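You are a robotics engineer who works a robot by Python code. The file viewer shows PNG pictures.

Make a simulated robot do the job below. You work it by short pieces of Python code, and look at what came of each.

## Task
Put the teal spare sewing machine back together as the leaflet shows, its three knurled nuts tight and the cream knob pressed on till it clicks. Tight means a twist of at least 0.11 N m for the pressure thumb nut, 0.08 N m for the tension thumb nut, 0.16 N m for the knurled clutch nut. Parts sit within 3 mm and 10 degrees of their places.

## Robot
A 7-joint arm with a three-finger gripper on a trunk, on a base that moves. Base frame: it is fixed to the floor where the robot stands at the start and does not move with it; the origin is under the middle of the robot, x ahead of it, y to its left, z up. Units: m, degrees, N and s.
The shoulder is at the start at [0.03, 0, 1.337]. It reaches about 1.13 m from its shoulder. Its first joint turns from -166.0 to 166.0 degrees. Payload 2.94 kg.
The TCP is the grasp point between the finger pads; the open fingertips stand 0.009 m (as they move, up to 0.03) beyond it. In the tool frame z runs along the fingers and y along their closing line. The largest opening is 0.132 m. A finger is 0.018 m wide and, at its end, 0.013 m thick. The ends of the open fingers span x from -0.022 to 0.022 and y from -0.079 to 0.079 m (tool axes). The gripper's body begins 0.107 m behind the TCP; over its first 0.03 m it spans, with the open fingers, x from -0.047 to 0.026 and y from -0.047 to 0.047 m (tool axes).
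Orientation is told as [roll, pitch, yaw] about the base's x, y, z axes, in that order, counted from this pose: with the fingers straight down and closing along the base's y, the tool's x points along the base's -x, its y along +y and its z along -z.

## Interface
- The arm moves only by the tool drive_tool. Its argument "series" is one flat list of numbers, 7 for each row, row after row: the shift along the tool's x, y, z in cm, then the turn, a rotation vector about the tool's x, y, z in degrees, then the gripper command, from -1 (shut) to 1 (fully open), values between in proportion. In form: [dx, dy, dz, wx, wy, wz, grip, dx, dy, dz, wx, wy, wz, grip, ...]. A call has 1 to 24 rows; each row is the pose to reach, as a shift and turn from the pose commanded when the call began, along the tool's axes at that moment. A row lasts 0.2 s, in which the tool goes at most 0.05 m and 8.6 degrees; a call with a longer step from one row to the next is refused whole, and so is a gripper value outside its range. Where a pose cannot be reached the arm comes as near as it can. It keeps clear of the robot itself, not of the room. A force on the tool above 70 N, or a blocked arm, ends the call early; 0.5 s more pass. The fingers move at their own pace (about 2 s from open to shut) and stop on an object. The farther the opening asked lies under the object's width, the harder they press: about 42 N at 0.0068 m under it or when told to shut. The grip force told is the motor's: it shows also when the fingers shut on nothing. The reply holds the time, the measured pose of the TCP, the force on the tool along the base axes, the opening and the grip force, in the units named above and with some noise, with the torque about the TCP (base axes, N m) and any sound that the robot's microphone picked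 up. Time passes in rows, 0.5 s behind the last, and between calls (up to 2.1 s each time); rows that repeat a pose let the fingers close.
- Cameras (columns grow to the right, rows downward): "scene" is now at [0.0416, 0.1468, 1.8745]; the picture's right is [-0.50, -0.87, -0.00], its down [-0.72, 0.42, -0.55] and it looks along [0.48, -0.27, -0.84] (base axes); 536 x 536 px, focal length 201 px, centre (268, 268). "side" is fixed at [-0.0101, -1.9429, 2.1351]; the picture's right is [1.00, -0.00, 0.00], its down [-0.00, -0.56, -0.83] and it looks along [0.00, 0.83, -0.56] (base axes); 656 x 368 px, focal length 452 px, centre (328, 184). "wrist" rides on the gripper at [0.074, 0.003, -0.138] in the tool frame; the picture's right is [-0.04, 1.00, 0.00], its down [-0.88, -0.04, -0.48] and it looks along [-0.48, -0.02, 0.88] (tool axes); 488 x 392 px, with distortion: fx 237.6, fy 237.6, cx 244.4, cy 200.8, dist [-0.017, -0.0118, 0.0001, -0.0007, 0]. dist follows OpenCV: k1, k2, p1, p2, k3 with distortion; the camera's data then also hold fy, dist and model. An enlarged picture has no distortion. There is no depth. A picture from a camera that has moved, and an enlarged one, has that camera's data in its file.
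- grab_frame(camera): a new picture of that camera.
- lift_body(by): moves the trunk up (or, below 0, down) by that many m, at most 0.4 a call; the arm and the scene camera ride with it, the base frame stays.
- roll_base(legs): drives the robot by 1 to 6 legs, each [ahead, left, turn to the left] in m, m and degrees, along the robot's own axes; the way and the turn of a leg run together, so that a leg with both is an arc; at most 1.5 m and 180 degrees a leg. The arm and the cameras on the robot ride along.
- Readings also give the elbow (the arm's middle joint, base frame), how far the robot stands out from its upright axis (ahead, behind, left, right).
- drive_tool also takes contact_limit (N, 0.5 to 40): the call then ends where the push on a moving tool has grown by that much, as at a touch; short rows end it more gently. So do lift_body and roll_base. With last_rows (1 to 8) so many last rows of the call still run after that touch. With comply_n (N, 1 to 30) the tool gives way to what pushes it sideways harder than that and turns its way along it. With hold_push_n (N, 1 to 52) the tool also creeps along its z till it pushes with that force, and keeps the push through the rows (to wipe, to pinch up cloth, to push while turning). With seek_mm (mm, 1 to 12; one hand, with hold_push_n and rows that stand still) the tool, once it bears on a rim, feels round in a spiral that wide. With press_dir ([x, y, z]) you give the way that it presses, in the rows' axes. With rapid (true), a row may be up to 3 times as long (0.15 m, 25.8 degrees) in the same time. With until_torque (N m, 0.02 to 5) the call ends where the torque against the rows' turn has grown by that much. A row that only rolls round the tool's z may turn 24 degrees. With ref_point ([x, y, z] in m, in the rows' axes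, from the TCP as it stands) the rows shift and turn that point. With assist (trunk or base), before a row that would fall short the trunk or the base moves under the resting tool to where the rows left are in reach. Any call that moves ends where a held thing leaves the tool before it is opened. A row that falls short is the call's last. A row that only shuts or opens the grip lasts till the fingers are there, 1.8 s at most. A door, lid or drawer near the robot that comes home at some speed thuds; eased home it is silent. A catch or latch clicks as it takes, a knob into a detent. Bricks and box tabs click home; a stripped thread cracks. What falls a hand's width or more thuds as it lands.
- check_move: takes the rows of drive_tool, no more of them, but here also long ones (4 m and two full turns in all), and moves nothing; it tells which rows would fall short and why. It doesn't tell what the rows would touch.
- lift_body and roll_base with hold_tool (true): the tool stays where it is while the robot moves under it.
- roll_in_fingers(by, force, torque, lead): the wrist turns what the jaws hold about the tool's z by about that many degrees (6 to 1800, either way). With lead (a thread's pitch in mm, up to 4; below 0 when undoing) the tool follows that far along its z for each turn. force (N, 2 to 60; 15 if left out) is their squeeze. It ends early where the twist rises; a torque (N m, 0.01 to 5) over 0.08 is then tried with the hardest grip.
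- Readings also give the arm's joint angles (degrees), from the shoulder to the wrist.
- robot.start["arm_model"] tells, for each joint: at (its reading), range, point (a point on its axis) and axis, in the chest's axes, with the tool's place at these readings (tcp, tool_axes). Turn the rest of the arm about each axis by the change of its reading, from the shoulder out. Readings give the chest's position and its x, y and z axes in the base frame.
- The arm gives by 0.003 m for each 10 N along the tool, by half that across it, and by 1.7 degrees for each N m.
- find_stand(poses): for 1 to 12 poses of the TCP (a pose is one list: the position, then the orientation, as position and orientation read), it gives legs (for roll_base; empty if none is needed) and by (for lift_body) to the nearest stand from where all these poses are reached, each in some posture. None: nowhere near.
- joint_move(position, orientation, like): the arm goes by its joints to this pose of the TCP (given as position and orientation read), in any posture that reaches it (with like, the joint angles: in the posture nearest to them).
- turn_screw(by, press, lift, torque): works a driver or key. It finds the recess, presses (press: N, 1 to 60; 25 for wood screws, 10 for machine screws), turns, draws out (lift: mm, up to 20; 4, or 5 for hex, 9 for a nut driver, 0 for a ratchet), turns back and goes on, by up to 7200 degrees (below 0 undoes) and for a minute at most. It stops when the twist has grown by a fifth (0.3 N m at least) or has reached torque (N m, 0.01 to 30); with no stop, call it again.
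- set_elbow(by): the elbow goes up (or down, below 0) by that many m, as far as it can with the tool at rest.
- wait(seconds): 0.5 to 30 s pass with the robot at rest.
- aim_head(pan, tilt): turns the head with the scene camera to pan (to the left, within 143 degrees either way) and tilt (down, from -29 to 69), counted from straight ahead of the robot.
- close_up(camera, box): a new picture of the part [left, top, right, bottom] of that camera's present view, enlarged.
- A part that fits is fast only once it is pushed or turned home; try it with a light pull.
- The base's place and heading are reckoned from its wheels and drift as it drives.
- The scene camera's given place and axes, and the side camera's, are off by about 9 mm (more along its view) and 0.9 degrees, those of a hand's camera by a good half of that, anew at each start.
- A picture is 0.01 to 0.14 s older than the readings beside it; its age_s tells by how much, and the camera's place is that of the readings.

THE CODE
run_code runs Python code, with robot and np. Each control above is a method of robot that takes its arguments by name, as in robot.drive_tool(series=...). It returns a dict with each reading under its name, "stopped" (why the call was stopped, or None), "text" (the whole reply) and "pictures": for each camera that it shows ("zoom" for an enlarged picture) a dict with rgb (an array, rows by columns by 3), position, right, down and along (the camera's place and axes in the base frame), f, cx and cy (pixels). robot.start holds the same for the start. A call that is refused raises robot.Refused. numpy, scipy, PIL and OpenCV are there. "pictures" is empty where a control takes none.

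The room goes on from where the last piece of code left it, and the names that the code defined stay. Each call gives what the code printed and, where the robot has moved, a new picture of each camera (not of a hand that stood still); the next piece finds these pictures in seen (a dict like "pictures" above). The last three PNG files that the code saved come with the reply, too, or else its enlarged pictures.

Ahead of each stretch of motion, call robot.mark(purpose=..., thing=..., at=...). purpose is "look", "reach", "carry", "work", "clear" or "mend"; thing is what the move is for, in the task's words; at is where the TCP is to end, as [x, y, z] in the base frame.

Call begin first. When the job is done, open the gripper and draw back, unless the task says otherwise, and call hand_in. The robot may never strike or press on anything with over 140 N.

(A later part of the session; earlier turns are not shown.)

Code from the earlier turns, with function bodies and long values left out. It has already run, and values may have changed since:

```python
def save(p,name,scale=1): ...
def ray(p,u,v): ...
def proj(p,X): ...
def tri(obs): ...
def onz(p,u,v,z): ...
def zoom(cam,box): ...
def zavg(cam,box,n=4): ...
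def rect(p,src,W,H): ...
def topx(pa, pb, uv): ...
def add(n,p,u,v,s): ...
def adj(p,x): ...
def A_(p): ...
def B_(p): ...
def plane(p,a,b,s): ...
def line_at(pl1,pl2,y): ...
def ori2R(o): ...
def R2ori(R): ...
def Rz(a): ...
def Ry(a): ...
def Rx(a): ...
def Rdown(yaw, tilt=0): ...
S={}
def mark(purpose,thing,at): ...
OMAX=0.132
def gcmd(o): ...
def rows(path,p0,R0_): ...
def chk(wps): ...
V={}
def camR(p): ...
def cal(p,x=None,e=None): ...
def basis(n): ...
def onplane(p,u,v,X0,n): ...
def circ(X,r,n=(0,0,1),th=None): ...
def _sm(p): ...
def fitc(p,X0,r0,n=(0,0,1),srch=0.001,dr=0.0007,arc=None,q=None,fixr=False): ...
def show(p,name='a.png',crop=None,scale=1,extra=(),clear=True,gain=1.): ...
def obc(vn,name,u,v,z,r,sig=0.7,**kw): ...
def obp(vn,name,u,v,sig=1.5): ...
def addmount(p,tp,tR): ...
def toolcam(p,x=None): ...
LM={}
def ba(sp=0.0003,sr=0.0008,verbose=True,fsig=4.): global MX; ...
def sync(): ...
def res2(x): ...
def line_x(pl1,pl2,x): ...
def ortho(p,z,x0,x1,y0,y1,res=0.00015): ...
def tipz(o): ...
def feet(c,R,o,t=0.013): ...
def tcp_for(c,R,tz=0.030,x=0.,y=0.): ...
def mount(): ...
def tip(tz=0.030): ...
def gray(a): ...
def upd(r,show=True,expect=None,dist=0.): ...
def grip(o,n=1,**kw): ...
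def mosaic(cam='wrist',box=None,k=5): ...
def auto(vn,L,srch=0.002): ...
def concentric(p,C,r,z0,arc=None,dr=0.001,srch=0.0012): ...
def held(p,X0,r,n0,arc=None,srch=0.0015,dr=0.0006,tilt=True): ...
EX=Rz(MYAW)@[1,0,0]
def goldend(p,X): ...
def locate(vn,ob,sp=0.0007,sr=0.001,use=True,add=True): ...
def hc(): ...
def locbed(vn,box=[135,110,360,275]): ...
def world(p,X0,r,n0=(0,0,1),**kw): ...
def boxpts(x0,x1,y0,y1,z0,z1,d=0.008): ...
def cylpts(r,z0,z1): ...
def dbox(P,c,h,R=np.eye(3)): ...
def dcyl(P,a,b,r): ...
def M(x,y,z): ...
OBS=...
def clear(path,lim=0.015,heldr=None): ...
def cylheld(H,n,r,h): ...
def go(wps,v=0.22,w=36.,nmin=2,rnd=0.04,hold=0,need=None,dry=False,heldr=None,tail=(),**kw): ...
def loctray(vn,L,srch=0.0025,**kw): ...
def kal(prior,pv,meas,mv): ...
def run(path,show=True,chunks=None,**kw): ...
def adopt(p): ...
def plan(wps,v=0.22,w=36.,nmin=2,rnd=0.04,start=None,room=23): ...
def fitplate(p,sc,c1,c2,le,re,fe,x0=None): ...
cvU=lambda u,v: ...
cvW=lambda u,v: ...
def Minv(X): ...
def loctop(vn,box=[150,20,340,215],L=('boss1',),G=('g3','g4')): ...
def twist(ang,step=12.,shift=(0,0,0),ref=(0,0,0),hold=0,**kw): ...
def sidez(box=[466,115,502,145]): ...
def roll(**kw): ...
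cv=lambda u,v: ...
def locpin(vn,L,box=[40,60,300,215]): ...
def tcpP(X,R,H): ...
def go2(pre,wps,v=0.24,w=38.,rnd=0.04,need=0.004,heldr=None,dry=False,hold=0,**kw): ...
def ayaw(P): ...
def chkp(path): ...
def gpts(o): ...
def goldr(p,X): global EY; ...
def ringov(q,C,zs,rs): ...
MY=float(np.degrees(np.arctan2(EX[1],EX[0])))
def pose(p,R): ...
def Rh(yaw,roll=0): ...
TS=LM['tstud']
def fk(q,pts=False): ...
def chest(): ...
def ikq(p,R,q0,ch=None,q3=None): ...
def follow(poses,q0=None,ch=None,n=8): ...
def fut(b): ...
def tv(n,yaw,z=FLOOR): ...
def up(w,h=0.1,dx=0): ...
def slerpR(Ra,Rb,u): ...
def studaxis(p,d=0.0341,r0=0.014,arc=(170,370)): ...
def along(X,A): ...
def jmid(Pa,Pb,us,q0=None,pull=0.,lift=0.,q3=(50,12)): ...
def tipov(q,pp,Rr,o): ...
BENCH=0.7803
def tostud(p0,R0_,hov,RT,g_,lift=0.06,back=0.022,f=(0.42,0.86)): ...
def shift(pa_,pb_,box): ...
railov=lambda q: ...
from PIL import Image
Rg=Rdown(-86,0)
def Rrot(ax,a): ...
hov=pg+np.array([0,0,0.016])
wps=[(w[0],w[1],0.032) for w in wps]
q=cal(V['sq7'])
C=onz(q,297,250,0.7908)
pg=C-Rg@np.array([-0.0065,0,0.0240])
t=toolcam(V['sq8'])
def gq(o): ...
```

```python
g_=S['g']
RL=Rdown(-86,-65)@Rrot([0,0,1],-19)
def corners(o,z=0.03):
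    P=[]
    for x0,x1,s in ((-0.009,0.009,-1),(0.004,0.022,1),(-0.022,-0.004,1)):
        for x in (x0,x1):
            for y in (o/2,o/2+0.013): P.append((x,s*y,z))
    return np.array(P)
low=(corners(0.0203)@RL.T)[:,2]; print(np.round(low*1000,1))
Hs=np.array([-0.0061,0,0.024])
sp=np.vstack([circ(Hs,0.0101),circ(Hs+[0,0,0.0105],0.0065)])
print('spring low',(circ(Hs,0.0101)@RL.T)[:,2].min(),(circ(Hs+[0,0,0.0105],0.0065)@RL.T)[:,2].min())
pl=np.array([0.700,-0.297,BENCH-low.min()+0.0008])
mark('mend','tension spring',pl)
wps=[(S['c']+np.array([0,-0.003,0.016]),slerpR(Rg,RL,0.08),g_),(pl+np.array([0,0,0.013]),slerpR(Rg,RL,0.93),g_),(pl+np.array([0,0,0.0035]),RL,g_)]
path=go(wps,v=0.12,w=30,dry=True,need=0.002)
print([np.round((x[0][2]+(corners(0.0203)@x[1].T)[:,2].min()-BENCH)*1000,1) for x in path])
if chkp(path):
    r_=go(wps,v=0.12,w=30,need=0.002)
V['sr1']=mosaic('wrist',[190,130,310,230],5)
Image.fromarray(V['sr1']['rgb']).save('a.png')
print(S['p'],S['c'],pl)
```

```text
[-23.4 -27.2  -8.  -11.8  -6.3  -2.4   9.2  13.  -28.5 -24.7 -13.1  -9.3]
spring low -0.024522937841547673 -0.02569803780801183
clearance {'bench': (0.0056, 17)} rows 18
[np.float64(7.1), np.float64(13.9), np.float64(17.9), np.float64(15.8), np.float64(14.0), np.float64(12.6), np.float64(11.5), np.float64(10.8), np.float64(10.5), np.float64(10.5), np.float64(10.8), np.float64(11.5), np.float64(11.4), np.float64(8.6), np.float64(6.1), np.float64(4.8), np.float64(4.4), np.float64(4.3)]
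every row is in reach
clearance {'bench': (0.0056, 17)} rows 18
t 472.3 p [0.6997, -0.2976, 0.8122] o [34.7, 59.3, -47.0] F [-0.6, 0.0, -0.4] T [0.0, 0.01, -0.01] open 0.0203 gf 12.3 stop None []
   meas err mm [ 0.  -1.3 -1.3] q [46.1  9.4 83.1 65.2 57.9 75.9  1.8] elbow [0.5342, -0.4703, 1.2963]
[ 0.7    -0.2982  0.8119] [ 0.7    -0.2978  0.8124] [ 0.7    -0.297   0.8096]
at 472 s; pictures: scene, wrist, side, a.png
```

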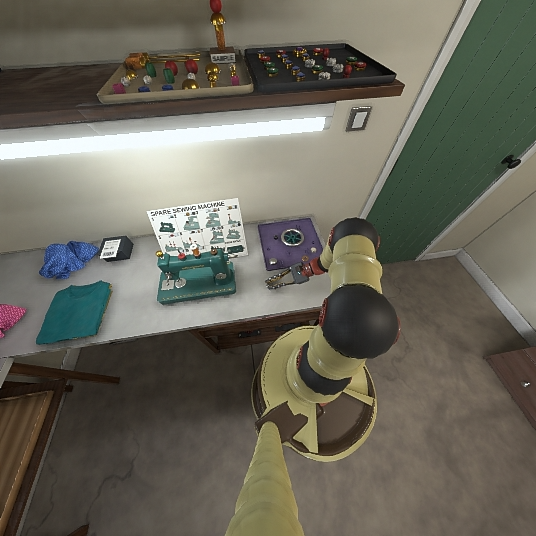

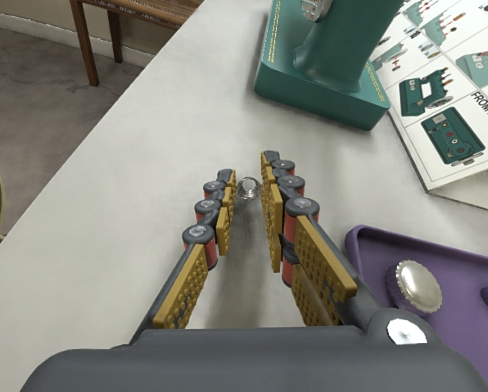

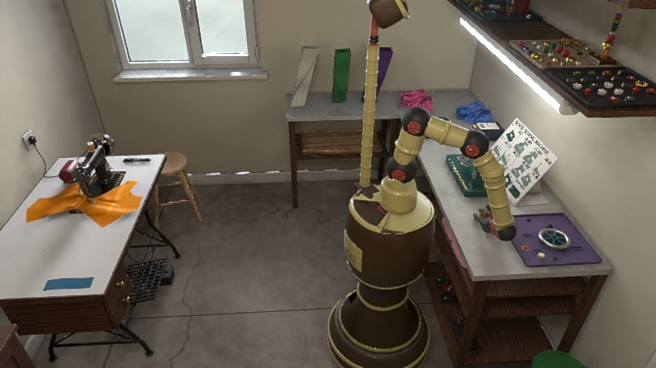

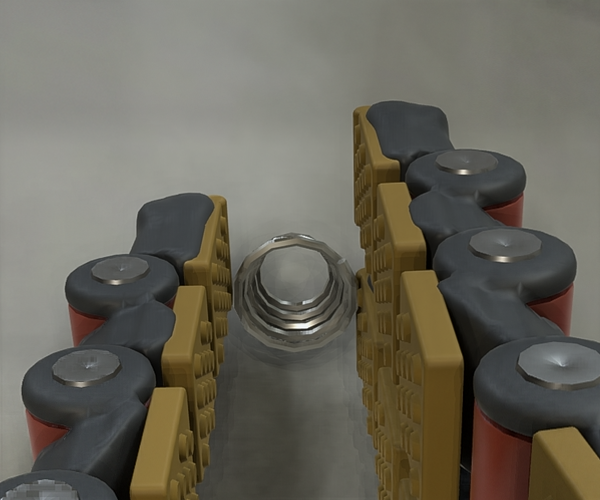

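```python
c0=S['c'].copy()
r_=run([(c0-np.array([0,0,d]),RL,g_) for d in (0.0015,0.003,0.004,0.005,0.0058)],contact_limit=3)
r_=grip(gq(0.0255),2)
V['sr2']=mosaic('wrist',[190,130,310,230],5)
Image.fromarray(V['sr2']['rgb']).save('a.png')
print(S['p'],S['c'])
```

```text
t 474.0 p [0.6998, -0.2976, 0.8072] o [35.2, 58.9, -46.4] F [0.1, -0.2, -1.0] T [0.04, 0.02, 0.01] open 0.0203 gf 11.8 stop stopped in row 5: the force on the tool changed by as much as was asked; the commanded pose now lies on the row's line, as far along as the tool got ["stopped in row 5: the force on the tool changed by as much as was asked; the commanded pose now lies on the row's line, as far along as the tool got"]
   meas err mm [-0.4 -0.7  0.7] q [46.2 10.1 83.3 64.8 58.1 75.6  1. ] elbow [0.5328, -0.4725, 1.2937]
t 475.2 p [0.7001, -0.2973, 0.8087] o [35.2, 59.0, -46.4] F [0.4, -0.4, -0.6] T [0.04, -0.02, -0.03] open 0.025 gf 0.0 stop None ['mean force: [-0.11, -0.25, 0.6]']
[ 0.7    -0.2979  0.8075] [ 0.6997 -0.2985  0.8073]
at 475 s; pictures: scene, wrist, side, a.png
```

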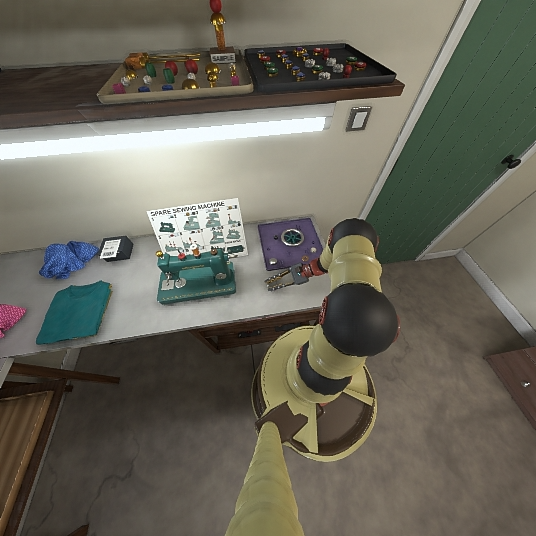

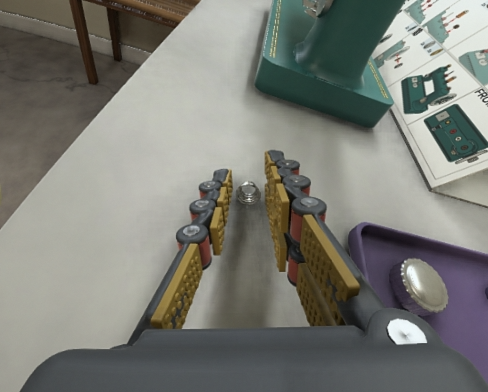

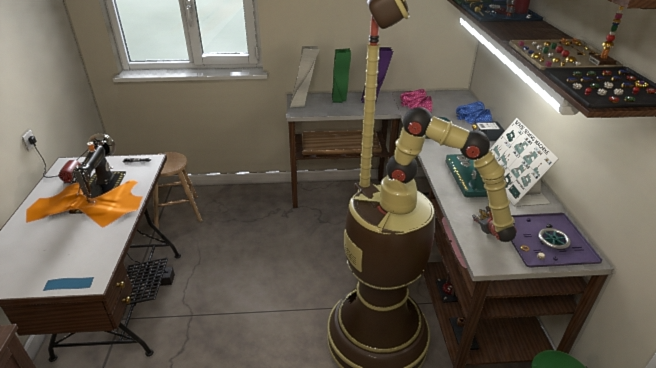

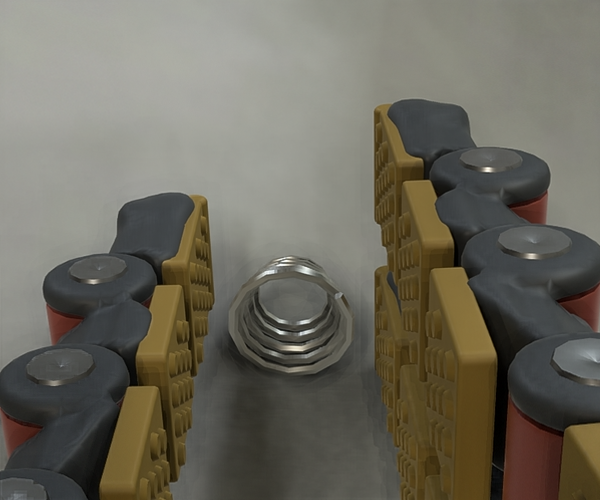

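```python
p=V['sr2']; q=cal(p)
zc=BENCH+0.0096
Cw=onz(q,290,321,zc); print('wide centre',Cw, 'dia',np.linalg.norm(onz(q,229,321,zc)-onz(q,352,321,zc)))
def wdir(yw,al): return np.array([np.cos(np.radians(yw))*np.cos(np.radians(al)),np.sin(np.radians(yw))*np.cos(np.radians(al)),np.sin(np.radians(al))])
def drawsp(p,Cw,w,name='a.png',q=None,k=2):
    import cv2
    q=q or cal(p); im=cv2.resize(p['rgb'],None,fx=k,fy=k,interpolation=cv2.INTER_CUBIC)
    for c,r,col in ((Cw,0.0098,(255,0,0)),(Cw-w*0.0105,0.0063,(0,90,255))):
        for X in circ(c,r,w)[::3]:
            u=proj(q,X); cv2.circle(im,(int(round((u[0]+.5)*k)),int(round((u[1]+.5)*k))),2,col,-1)
    Image.fromarray(im).save(name)
drawsp(p,Cw,wdir(-80,17))
Cs=Cw.copy()
```

```text
wide centre [ 0.7012 -0.2822  0.7899] dia 0.02013814727192979
at 475 s; pictures: a.png
```

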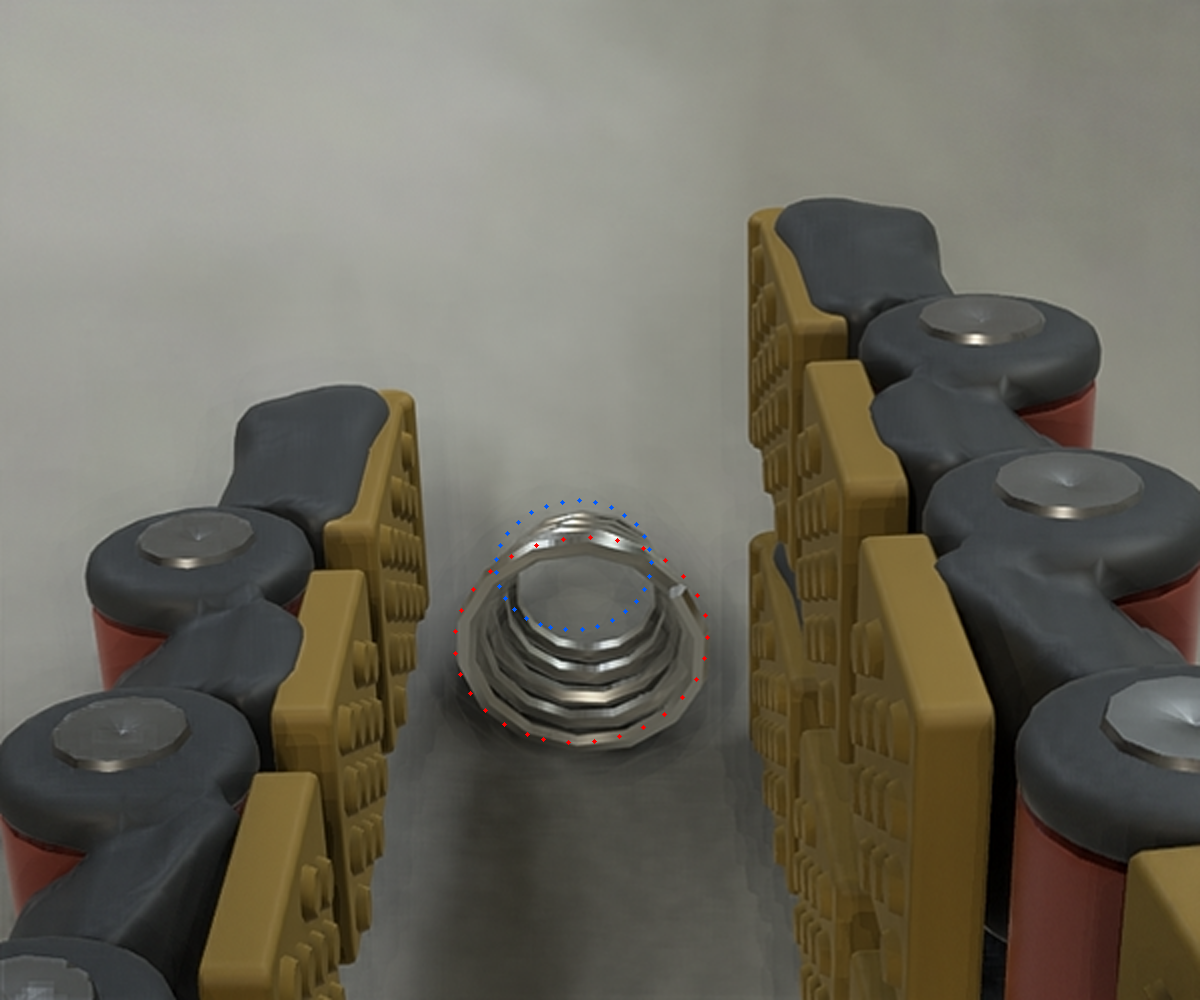

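```python
yw=-82; w_=wdir(yw,18)
OBS['spring']=lambda P,a=Cs.copy(),b=Cs-w_*0.0105: dcyl(P,a,b,0.0101)
Rs=Rdown(yw+17,0)
ps=Cs-Rs@np.array([-0.0095,0,0]); ps[2]=BENCH+0.0315
hov=ps+np.array([0,0,0.025])
c0=S['c'].copy(); R0_=S['R'].copy()
g0=S['g']
pre=[(c0-R0_[:,2]*0.004+np.array([0,0,0.001]),R0_,g0),(c0-R0_[:,2]*0.011+np.array([0,0,0.003]),R0_,g0)]
wps=[(c0-R0_[:,2]*0.017+np.array([0,0,0.022]),slerpR(R0_,Rs,0.08),0.030),(hov+np.array([0,-0.003,0.006]),slerpR(R0_,Rs,0.92),0.030),(hov,Rs,0.030)]
path=go2(pre,wps,v=0.14,w=34,dry=True,need=0.0002)
print(chkp(path))
for x in path[:8]: clear([x],0.02)
```

```text
clearance {'bench': (0.009, 0), 'spring': (0.0064, 0)} rows 16
chunks [18]
every row is in reach
True
clearance {'bench': (0.0053, 0), 'spring': (0.0037, 0)} rows 1
clearance {'bench': (0.0103, 0), 'spring': (0.005, 0)} rows 1
clearance {'bench': (0.0116, 0), 'spring': (0.0066, 0)} rows 1
clearance {'bench': (0.0105, 0), 'spring': (0.007, 0)} rows 1
clearance {'bench': (0.0098, 0), 'spring': (0.0072, 0)} rows 1
clearance {'bench': (0.0096, 0), 'spring': (0.0064, 0)} rows 1
clearance {'bench': (0.0098, 0), 'spring': (0.0053, 0)} rows 1
clearance {'bench': (0.0105, 0), 'spring': (0.0045, 0)} rows 1
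at 475 s; pictures: scene, wrist, side
```

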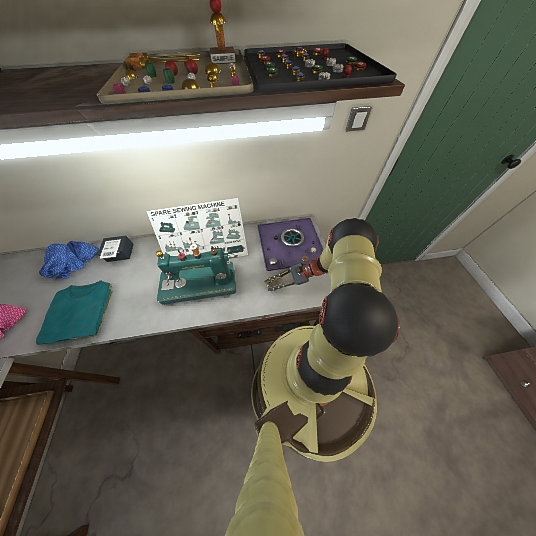

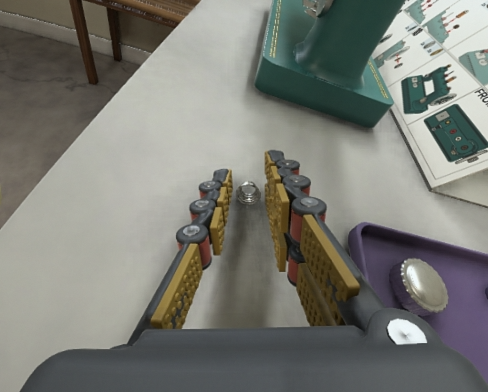

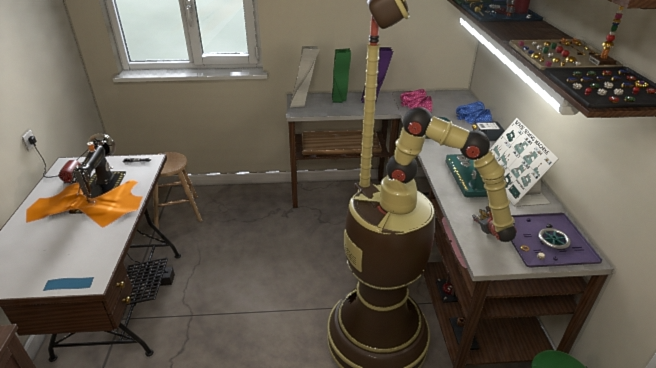

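```python
wps=[(c0-R0_[:,2]*0.019+np.array([0,0,0.032]),slerpR(R0_,Rs,0.12),0.031),(hov+np.array([0,-0.003,0.012]),slerpR(R0_,Rs,0.92),0.031),(hov,Rs,0.031)]
mark('mend','tension spring',hov)
r_=go2(pre,wps,v=0.14,w=34,need=0.0002)
V['sr3']=mosaic('wrist',[190,130,310,230],5)
drawsp(V['sr3'],Cs,w_)
print(S['p'],S['c'])
```

```text
clearance {'bench': (0.0088, 0), 'spring': (0.0067, 0)} rows 16
chunks [18]
t 479.6 p [0.697, -0.2725, 0.837] o [0.0, 0.1, -65.2] F [1.1, -0.1, -0.4] T [-0.01, -0.06, -0.01] open 0.031 gf 0.1 stop None []
   meas err mm [-0.2  1.1 -0.5] q [ 10.8 -12.9  68.6  91.8   0.2  32.1  79.4] elbow [0.4435, -0.3391, 1.4341]
[ 0.697  -0.2726  0.8363] [ 0.697  -0.2729  0.8365]
at 480 s; pictures: scene, wrist, side, a.png
```

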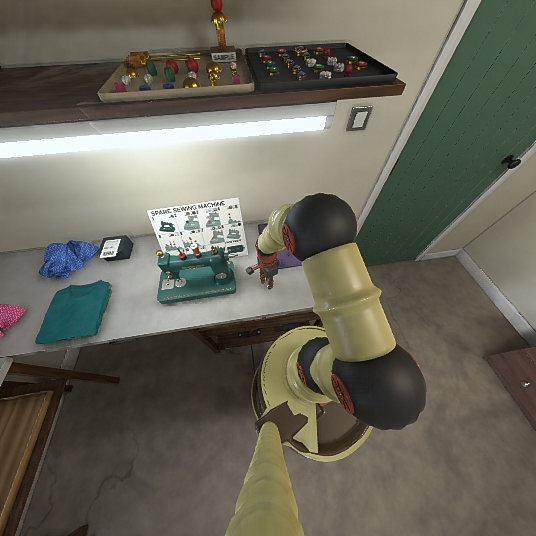

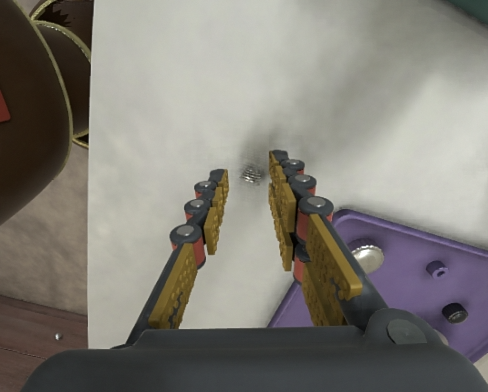

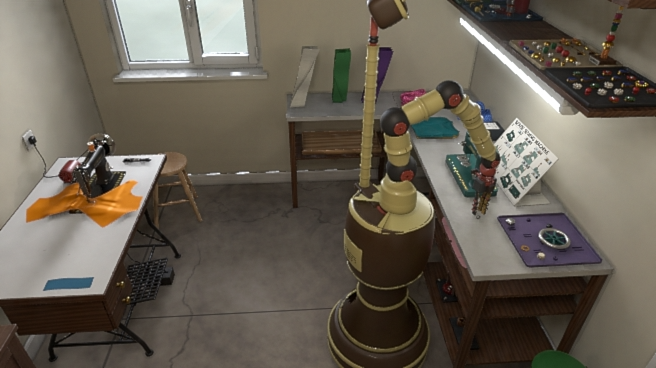

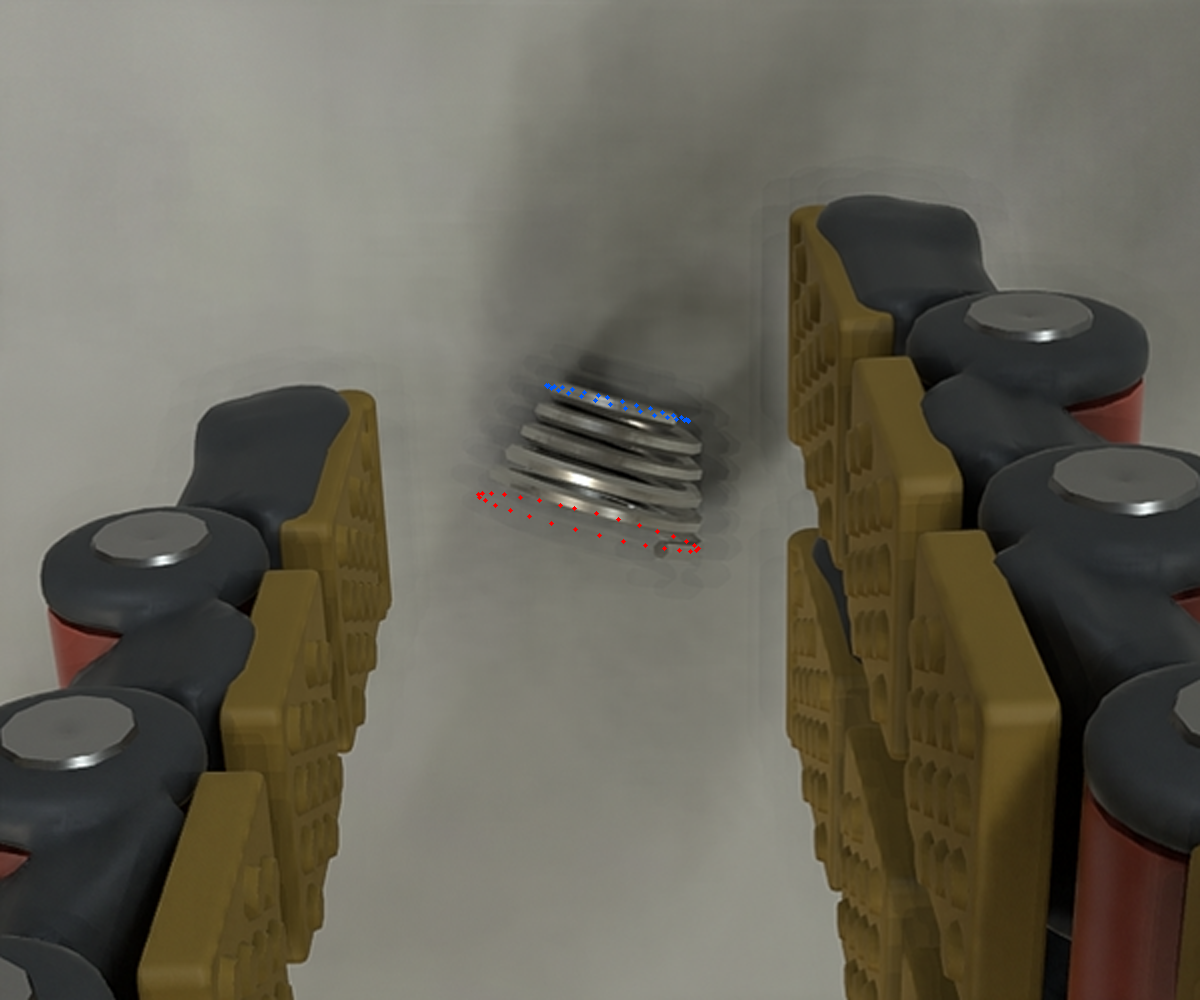

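```python
OBS.pop('spring')
ps=Cs-Rs@np.array([-0.0097,-0.0003,0]); ps[2]=BENCH+0.0312
mark('mend','tension spring',ps)
r_=go([(ps,Rs,0.031)],v=0.035,need=0.0005)
V['sr4']=mosaic('wrist',[190,140,310,240],5)
t=toolcam(V['sr4'])
Hc=np.array([-0.0095,0,S['p'][2]-zc]); wt=Rs.T@w_
drawsp(V['sr4'],Hc,wt,q=t)
print(S['p'],S['c'],Hc,wt)
```

```text
clearance {'bench': (0.0025, 6)} rows 7
t 481.3 p [0.6986, -0.2722, 0.8108] o [0.0, 0.1, -65.2] F [0.0, -0.8, -0.1] T [0.0, 0.01, -0.02] open 0.031 gf 0.0 stop None []
   meas err mm [ 0.8  0.8 -0.2] q [ 10.8 -10.2  70.1  90.3   0.2  29.5  79.4] elbow [0.4614, -0.3352, 1.4157]
[ 0.6979 -0.2728  0.8114] [ 0.6977 -0.273   0.8114] [-0.0095  0.      0.0215] [-0.9095 -0.2781 -0.309 ]
at 481 s; pictures: scene, wrist, side, a.png
```

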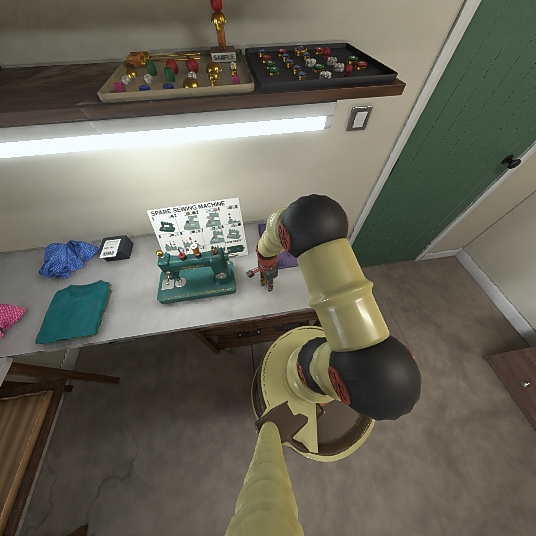

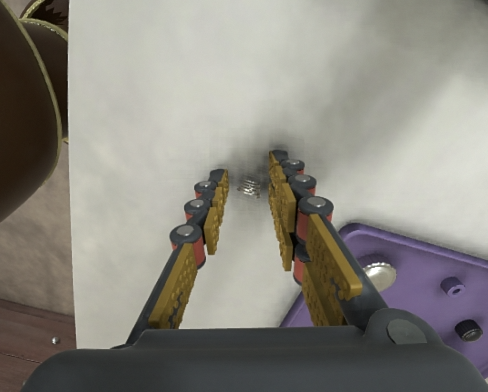

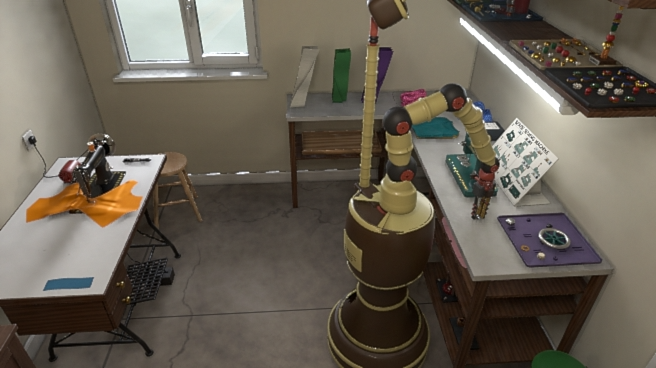

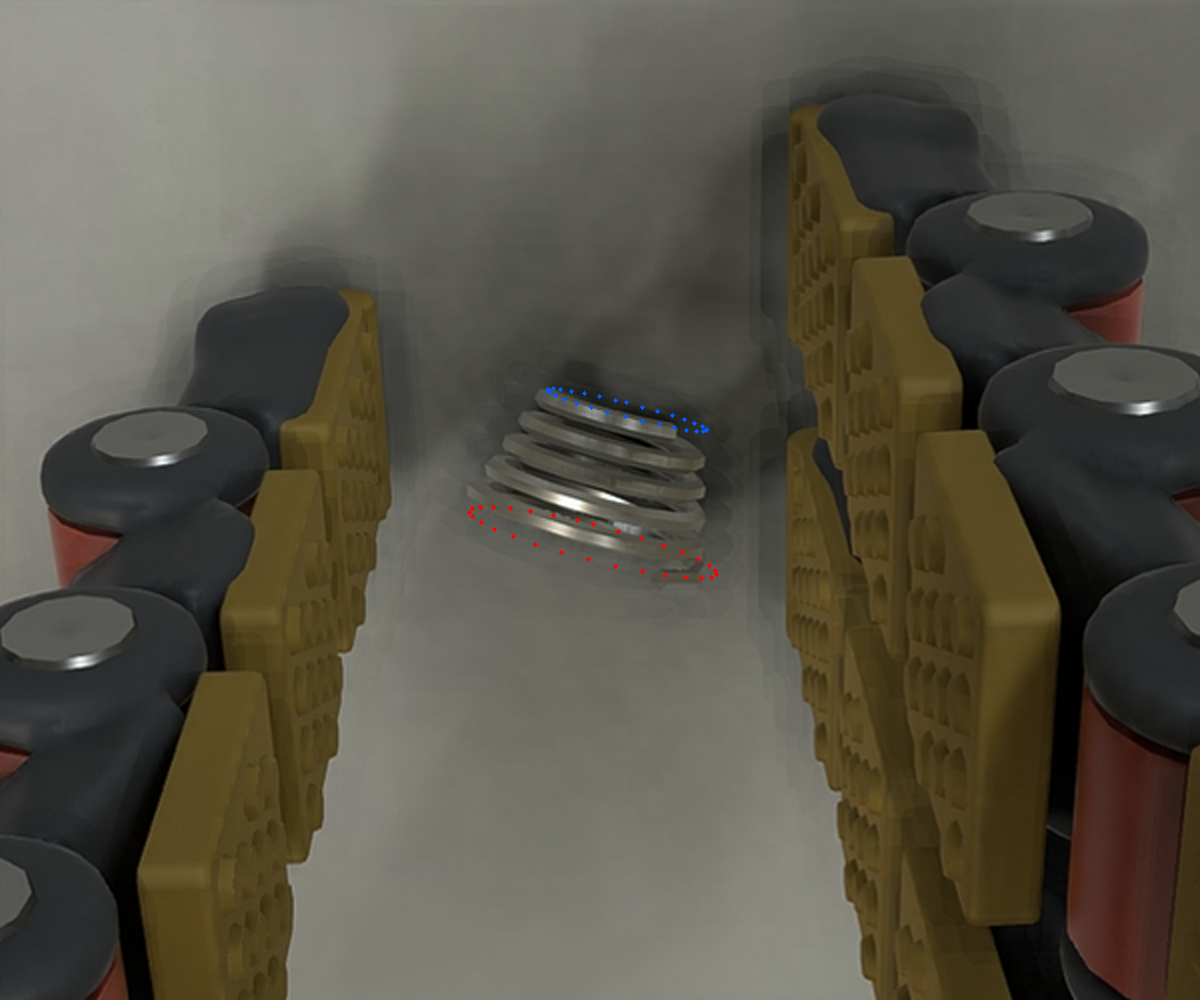

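```python
r_=grip(gq(0.0162),2)
V['sr5']=mosaic('wrist',[190,140,310,240],5)
t=toolcam(V['sr5'])
drawsp(V['sr5'],Hc,wt,q=t)
```

```text
t 482.8 p [0.6981, -0.2726, 0.8112] o [-0.1, 0.1, -65.2] F [-0.1, -0.2, 0.8] T [0.07, -0.01, 0.02] open 0.0194 gf 15.4 stop None ['mean force: [0.09, 0.07, 0.38]']
at 483 s; pictures: scene, wrist, side, a.png
```

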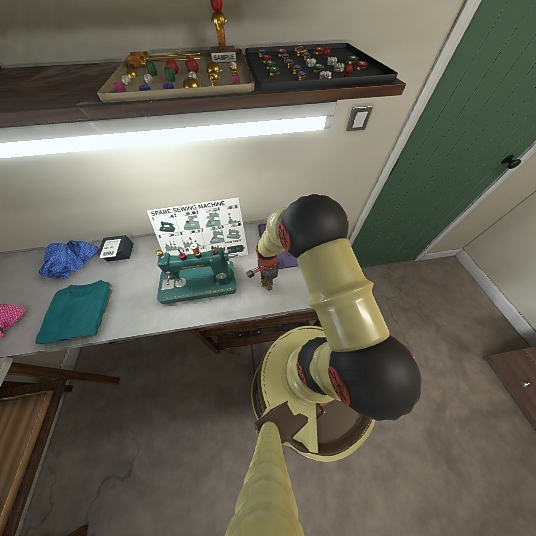

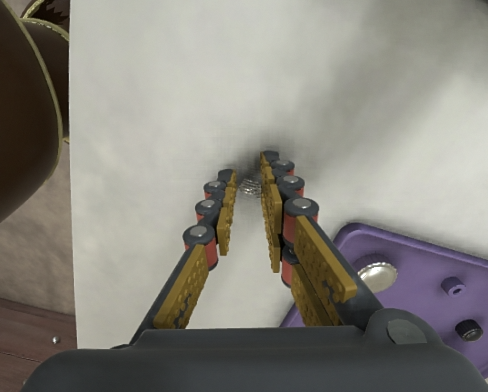

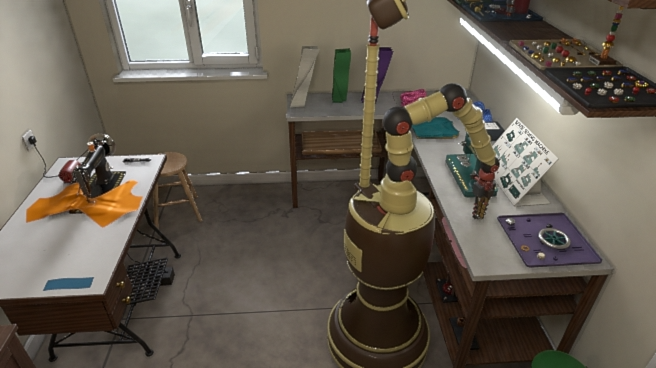

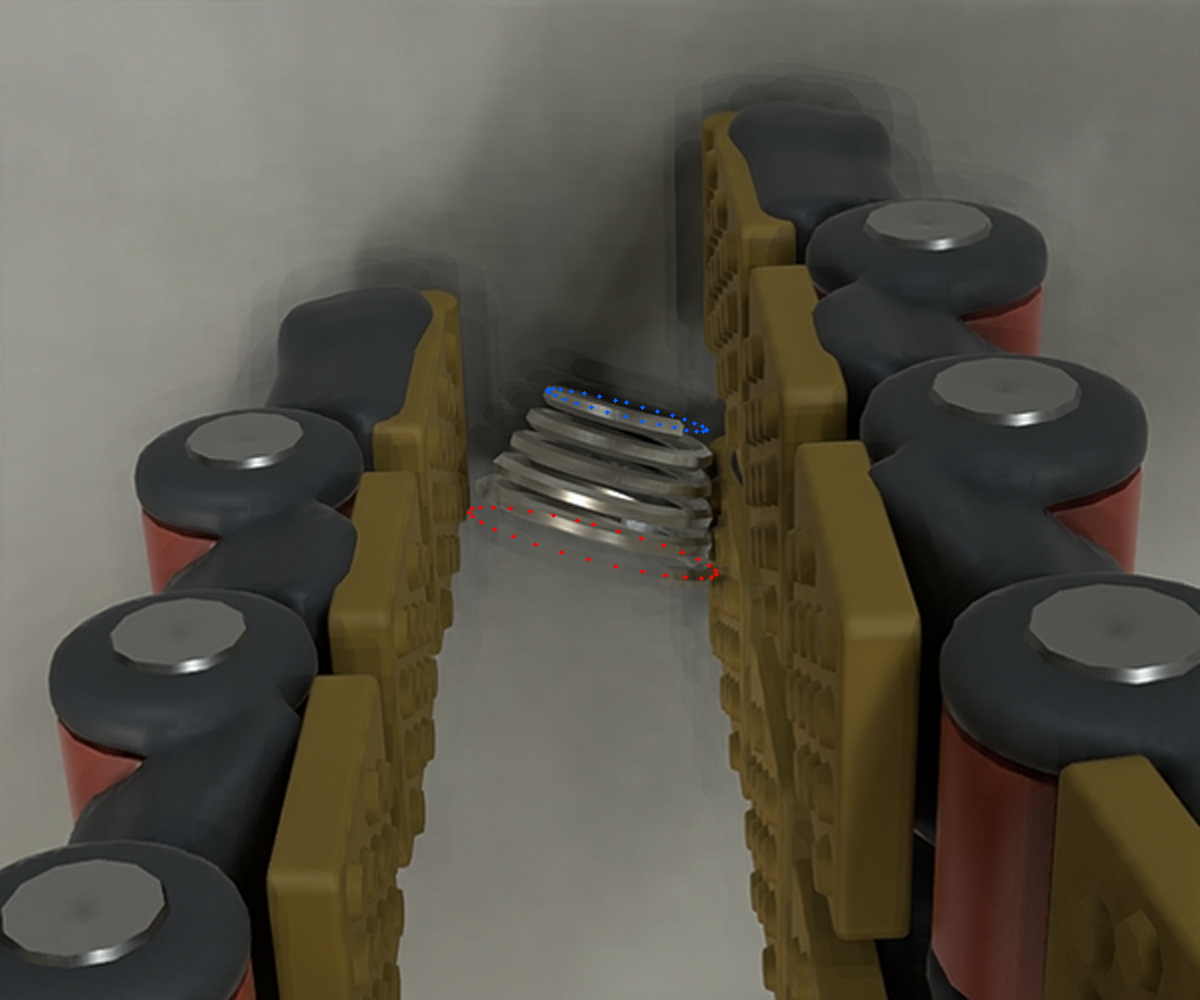

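```python
Hc=np.array([-0.0090,0.0,0.0213]); wt=np.array([-0.905,-0.29,-0.31]); wt/=np.linalg.norm(wt)
Hn=Hc-wt*0.0105; print(Hn)
drawsp(V['sr5'],Hc,wt,q=t)
RV=Rdown(MY+17.5,0); print(RV@wt)
def tcp_sp(d,A=TS):  # ring centre d along the stud from its tip, narrow centre on the axis
    X=A+EX*(d-0.0105*0.95); return X-RV@Hn
g_=S['g']
for d in (-0.02,0.0,0.015,0.022):
    print(d,np.round(tcp_sp(d),4)); clear([(tcp_sp(d),RV,g_)],0.02)
hov=tcp_sp(-0.024)
wps=[(S['c']+np.array([-0.003,0.006,0.03]),Rs,g_),(np.array([0.645,-0.13,0.90]),slerpR(Rs,RV,0.5),g_),(np.array([0.630,0.07,0.968]),RV,g_),(hov,RV,g_)]
path=go(wps,v=0.18,w=34,dry=True,need=0.002)
print(chkp(path))
```

```text
[0.0005 0.003  0.0246]
[0.9488 0.0606 0.3101]
-0.02 [0.6476 0.1325 0.975 ]
clearance {'pillar': (0.0012, 0), 'tstud': (0.0161, 0)} rows 1
0.0 [0.6676 0.1339 0.975 ]
clearance {'arm': (0.0142, 0), 'pillar': (0.0002, 0), 'tstud': (0.0059, 0), 'kshaft': (0.0139, 0), 'kdial': (0.0194, 0), 'mtyre': (0.0134, 0)} rows 1
0.015 [0.6825 0.1349 0.975 ]
clearance {'head': (0.0126, 0), 'arm': (0.0102, 0), 'pillar': (0.0002, 0), 'tstud': (0.0028, 0), 'tbase': (0.012, 0), 'kshaft': (0.0092, 0), 'kdial': (0.0119, 0), 'wpin': (0.0193, 0), 'mtyre': (0.006, 0)} rows 1
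0.022 [0.6895 0.1354 0.975 ]
clearance {'head': (0.0056, 0), 'arm': (0.0049, 0), 'pillar': (0.0002, 0), 'tstud': (0.0006, 0), 'tbase': (0.005, 0), 'kshaft': (0.0081, 0), 'kdial': (0.0084, 0), 'wpin': (0.0159, 0), 'mtyre': (0.0027, 0)} rows 1
clearance {'bench': (0.0052, 0)} rows 22
every row is in reach
True
at 483 s; pictures: scene, wrist, side, a.png
```

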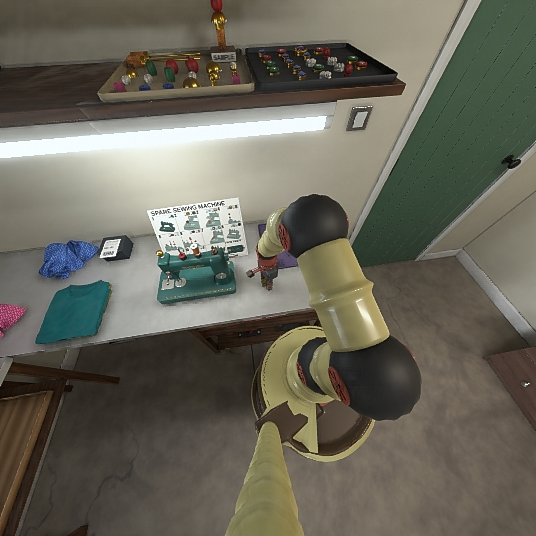

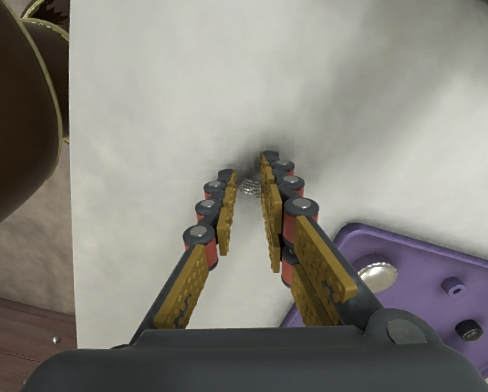

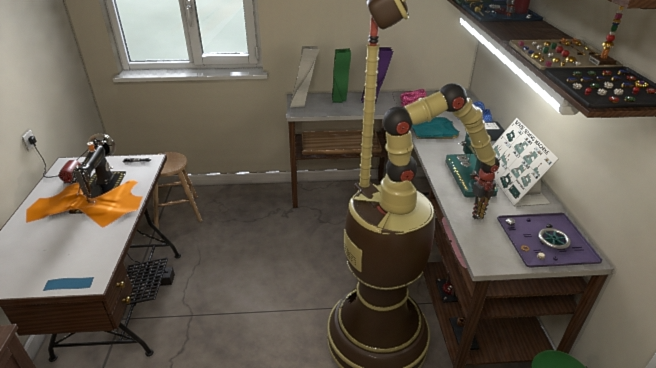

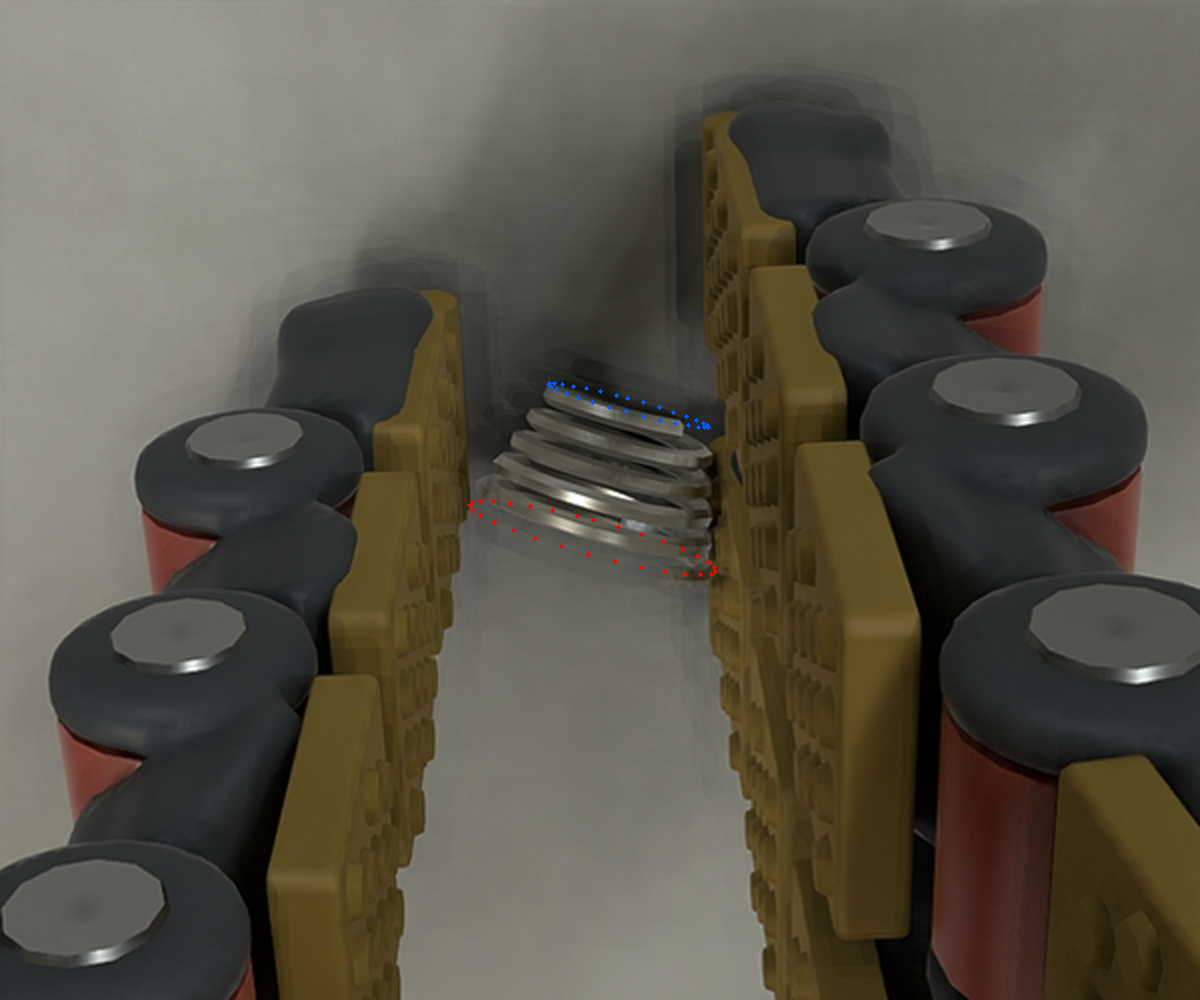

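```python
mark('carry','tension spring',hov)
r_=go(wps,v=0.18,w=34,need=0.002)
print(r_['stopped'])
V['t7']=mosaic('wrist',[180,130,320,280],5)
p=V['t7']; q=cal(p)
import cv2
def ov(p,sets,name='a.png',k=1.6,q=None):
    q=q or cal(p); im=cv2.resize(p['rgb'],None,fx=k,fy=k,interpolation=cv2.INTER_CUBIC)
    cols=[(255,0,0),(0,90,255),(0,255,0),(255,0,255),(255,255,0),(0,255,255)]
    for i,P in enumerate(sets):
        for X in np.atleast_2d(P):
            u=proj(q,X); cv2.circle(im,(int(round((u[0]+.5)*k-.5)),int(round((u[1]+.5)*k-.5))),2 if len(np.atleast_2d(P))==1 else 1,cols[i%6],-1)
    Image.fromarray(im).save(name)
ov(p,[circ(TS,0.003,EX)[::4],circ(TS+EX*0.0333,0.014,EX)[::2],circ(TS+EX*0.027,0.013,EX)[::2]])
print(S['p'],S['c'])
```

```text
clearance {'bench': (0.0052, 0)} rows 22
t 487.5 p [0.6412, 0.1327, 0.9755] o [-0.2, -0.1, 21.5] F [-0.6, 0.2, -0.6] T [0.01, 0.01, -0.01] open 0.0194 gf 15.7 stop None []
   meas err mm [-2.5  0.7  0.4] q [-30.5   8.2  48.3  65.9  -0.1  57.2  34.2] elbow [0.4274, -0.1765, 1.4355]
None
[0.6411 0.1329 0.9754] [0.6414 0.1328 0.9753]
at 487 s; pictures: scene, wrist, side, a.png
```

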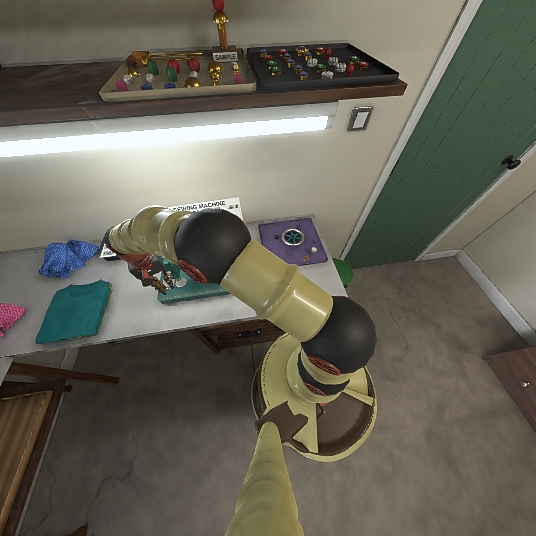

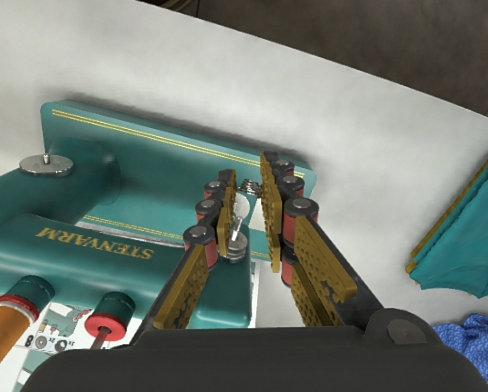

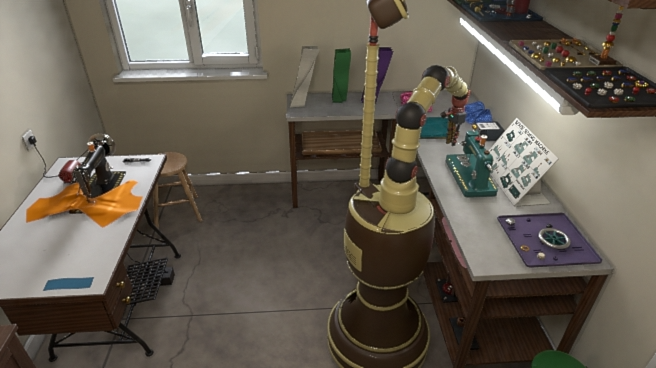

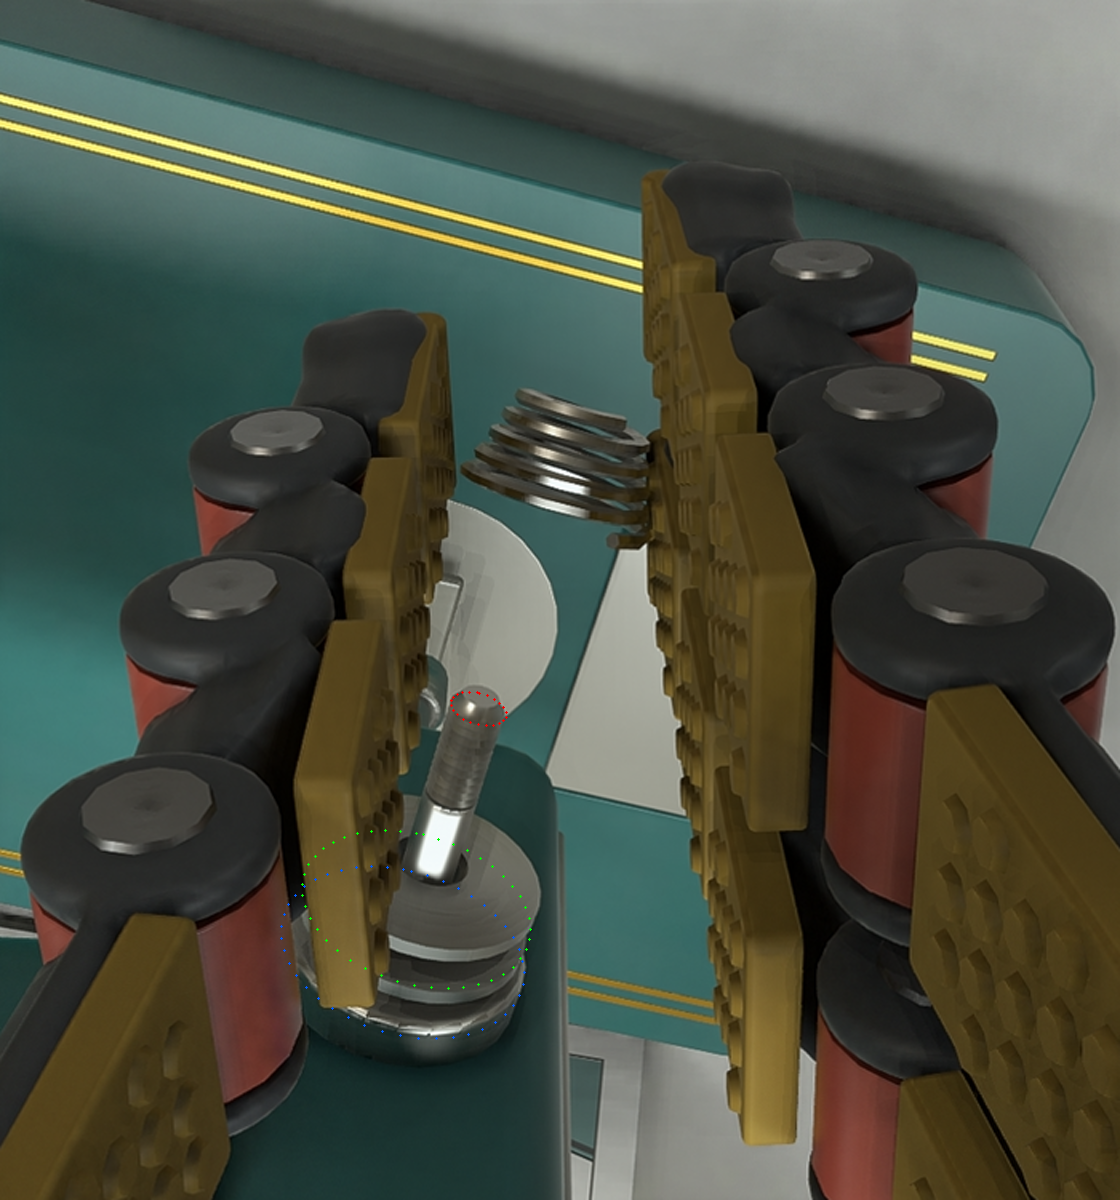

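```python
import os
print(os.listdir('.'))
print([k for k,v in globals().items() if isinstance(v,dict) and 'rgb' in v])
ks=[k for k in V if len(k)<=2][:40]
sheet=np.zeros((5*240,8*240,3),np.uint8)
for i,k in enumerate(ks):
    im=cv2.resize(V[k]['rgb'],(240,240),interpolation=cv2.INTER_AREA).copy(); cv2.putText(im,k,(5,25),0,0.9,(255,0,0),2)
    sheet[(i//8)*240:(i//8+1)*240,(i%8)*240:(i%8+1)*240]=im
Image.fromarray(sheet).save('b.png')
```

```text
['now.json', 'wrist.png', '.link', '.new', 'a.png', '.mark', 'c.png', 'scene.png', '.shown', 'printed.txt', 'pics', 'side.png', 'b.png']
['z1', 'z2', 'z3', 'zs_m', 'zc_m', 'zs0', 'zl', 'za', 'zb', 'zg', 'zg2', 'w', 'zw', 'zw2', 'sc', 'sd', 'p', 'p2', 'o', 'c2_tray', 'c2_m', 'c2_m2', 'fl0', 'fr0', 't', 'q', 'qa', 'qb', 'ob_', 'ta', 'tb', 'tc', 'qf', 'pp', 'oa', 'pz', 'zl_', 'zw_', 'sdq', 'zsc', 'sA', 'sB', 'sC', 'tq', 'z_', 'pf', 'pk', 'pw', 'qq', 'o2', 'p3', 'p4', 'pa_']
at 487 s; pictures: b.png
```

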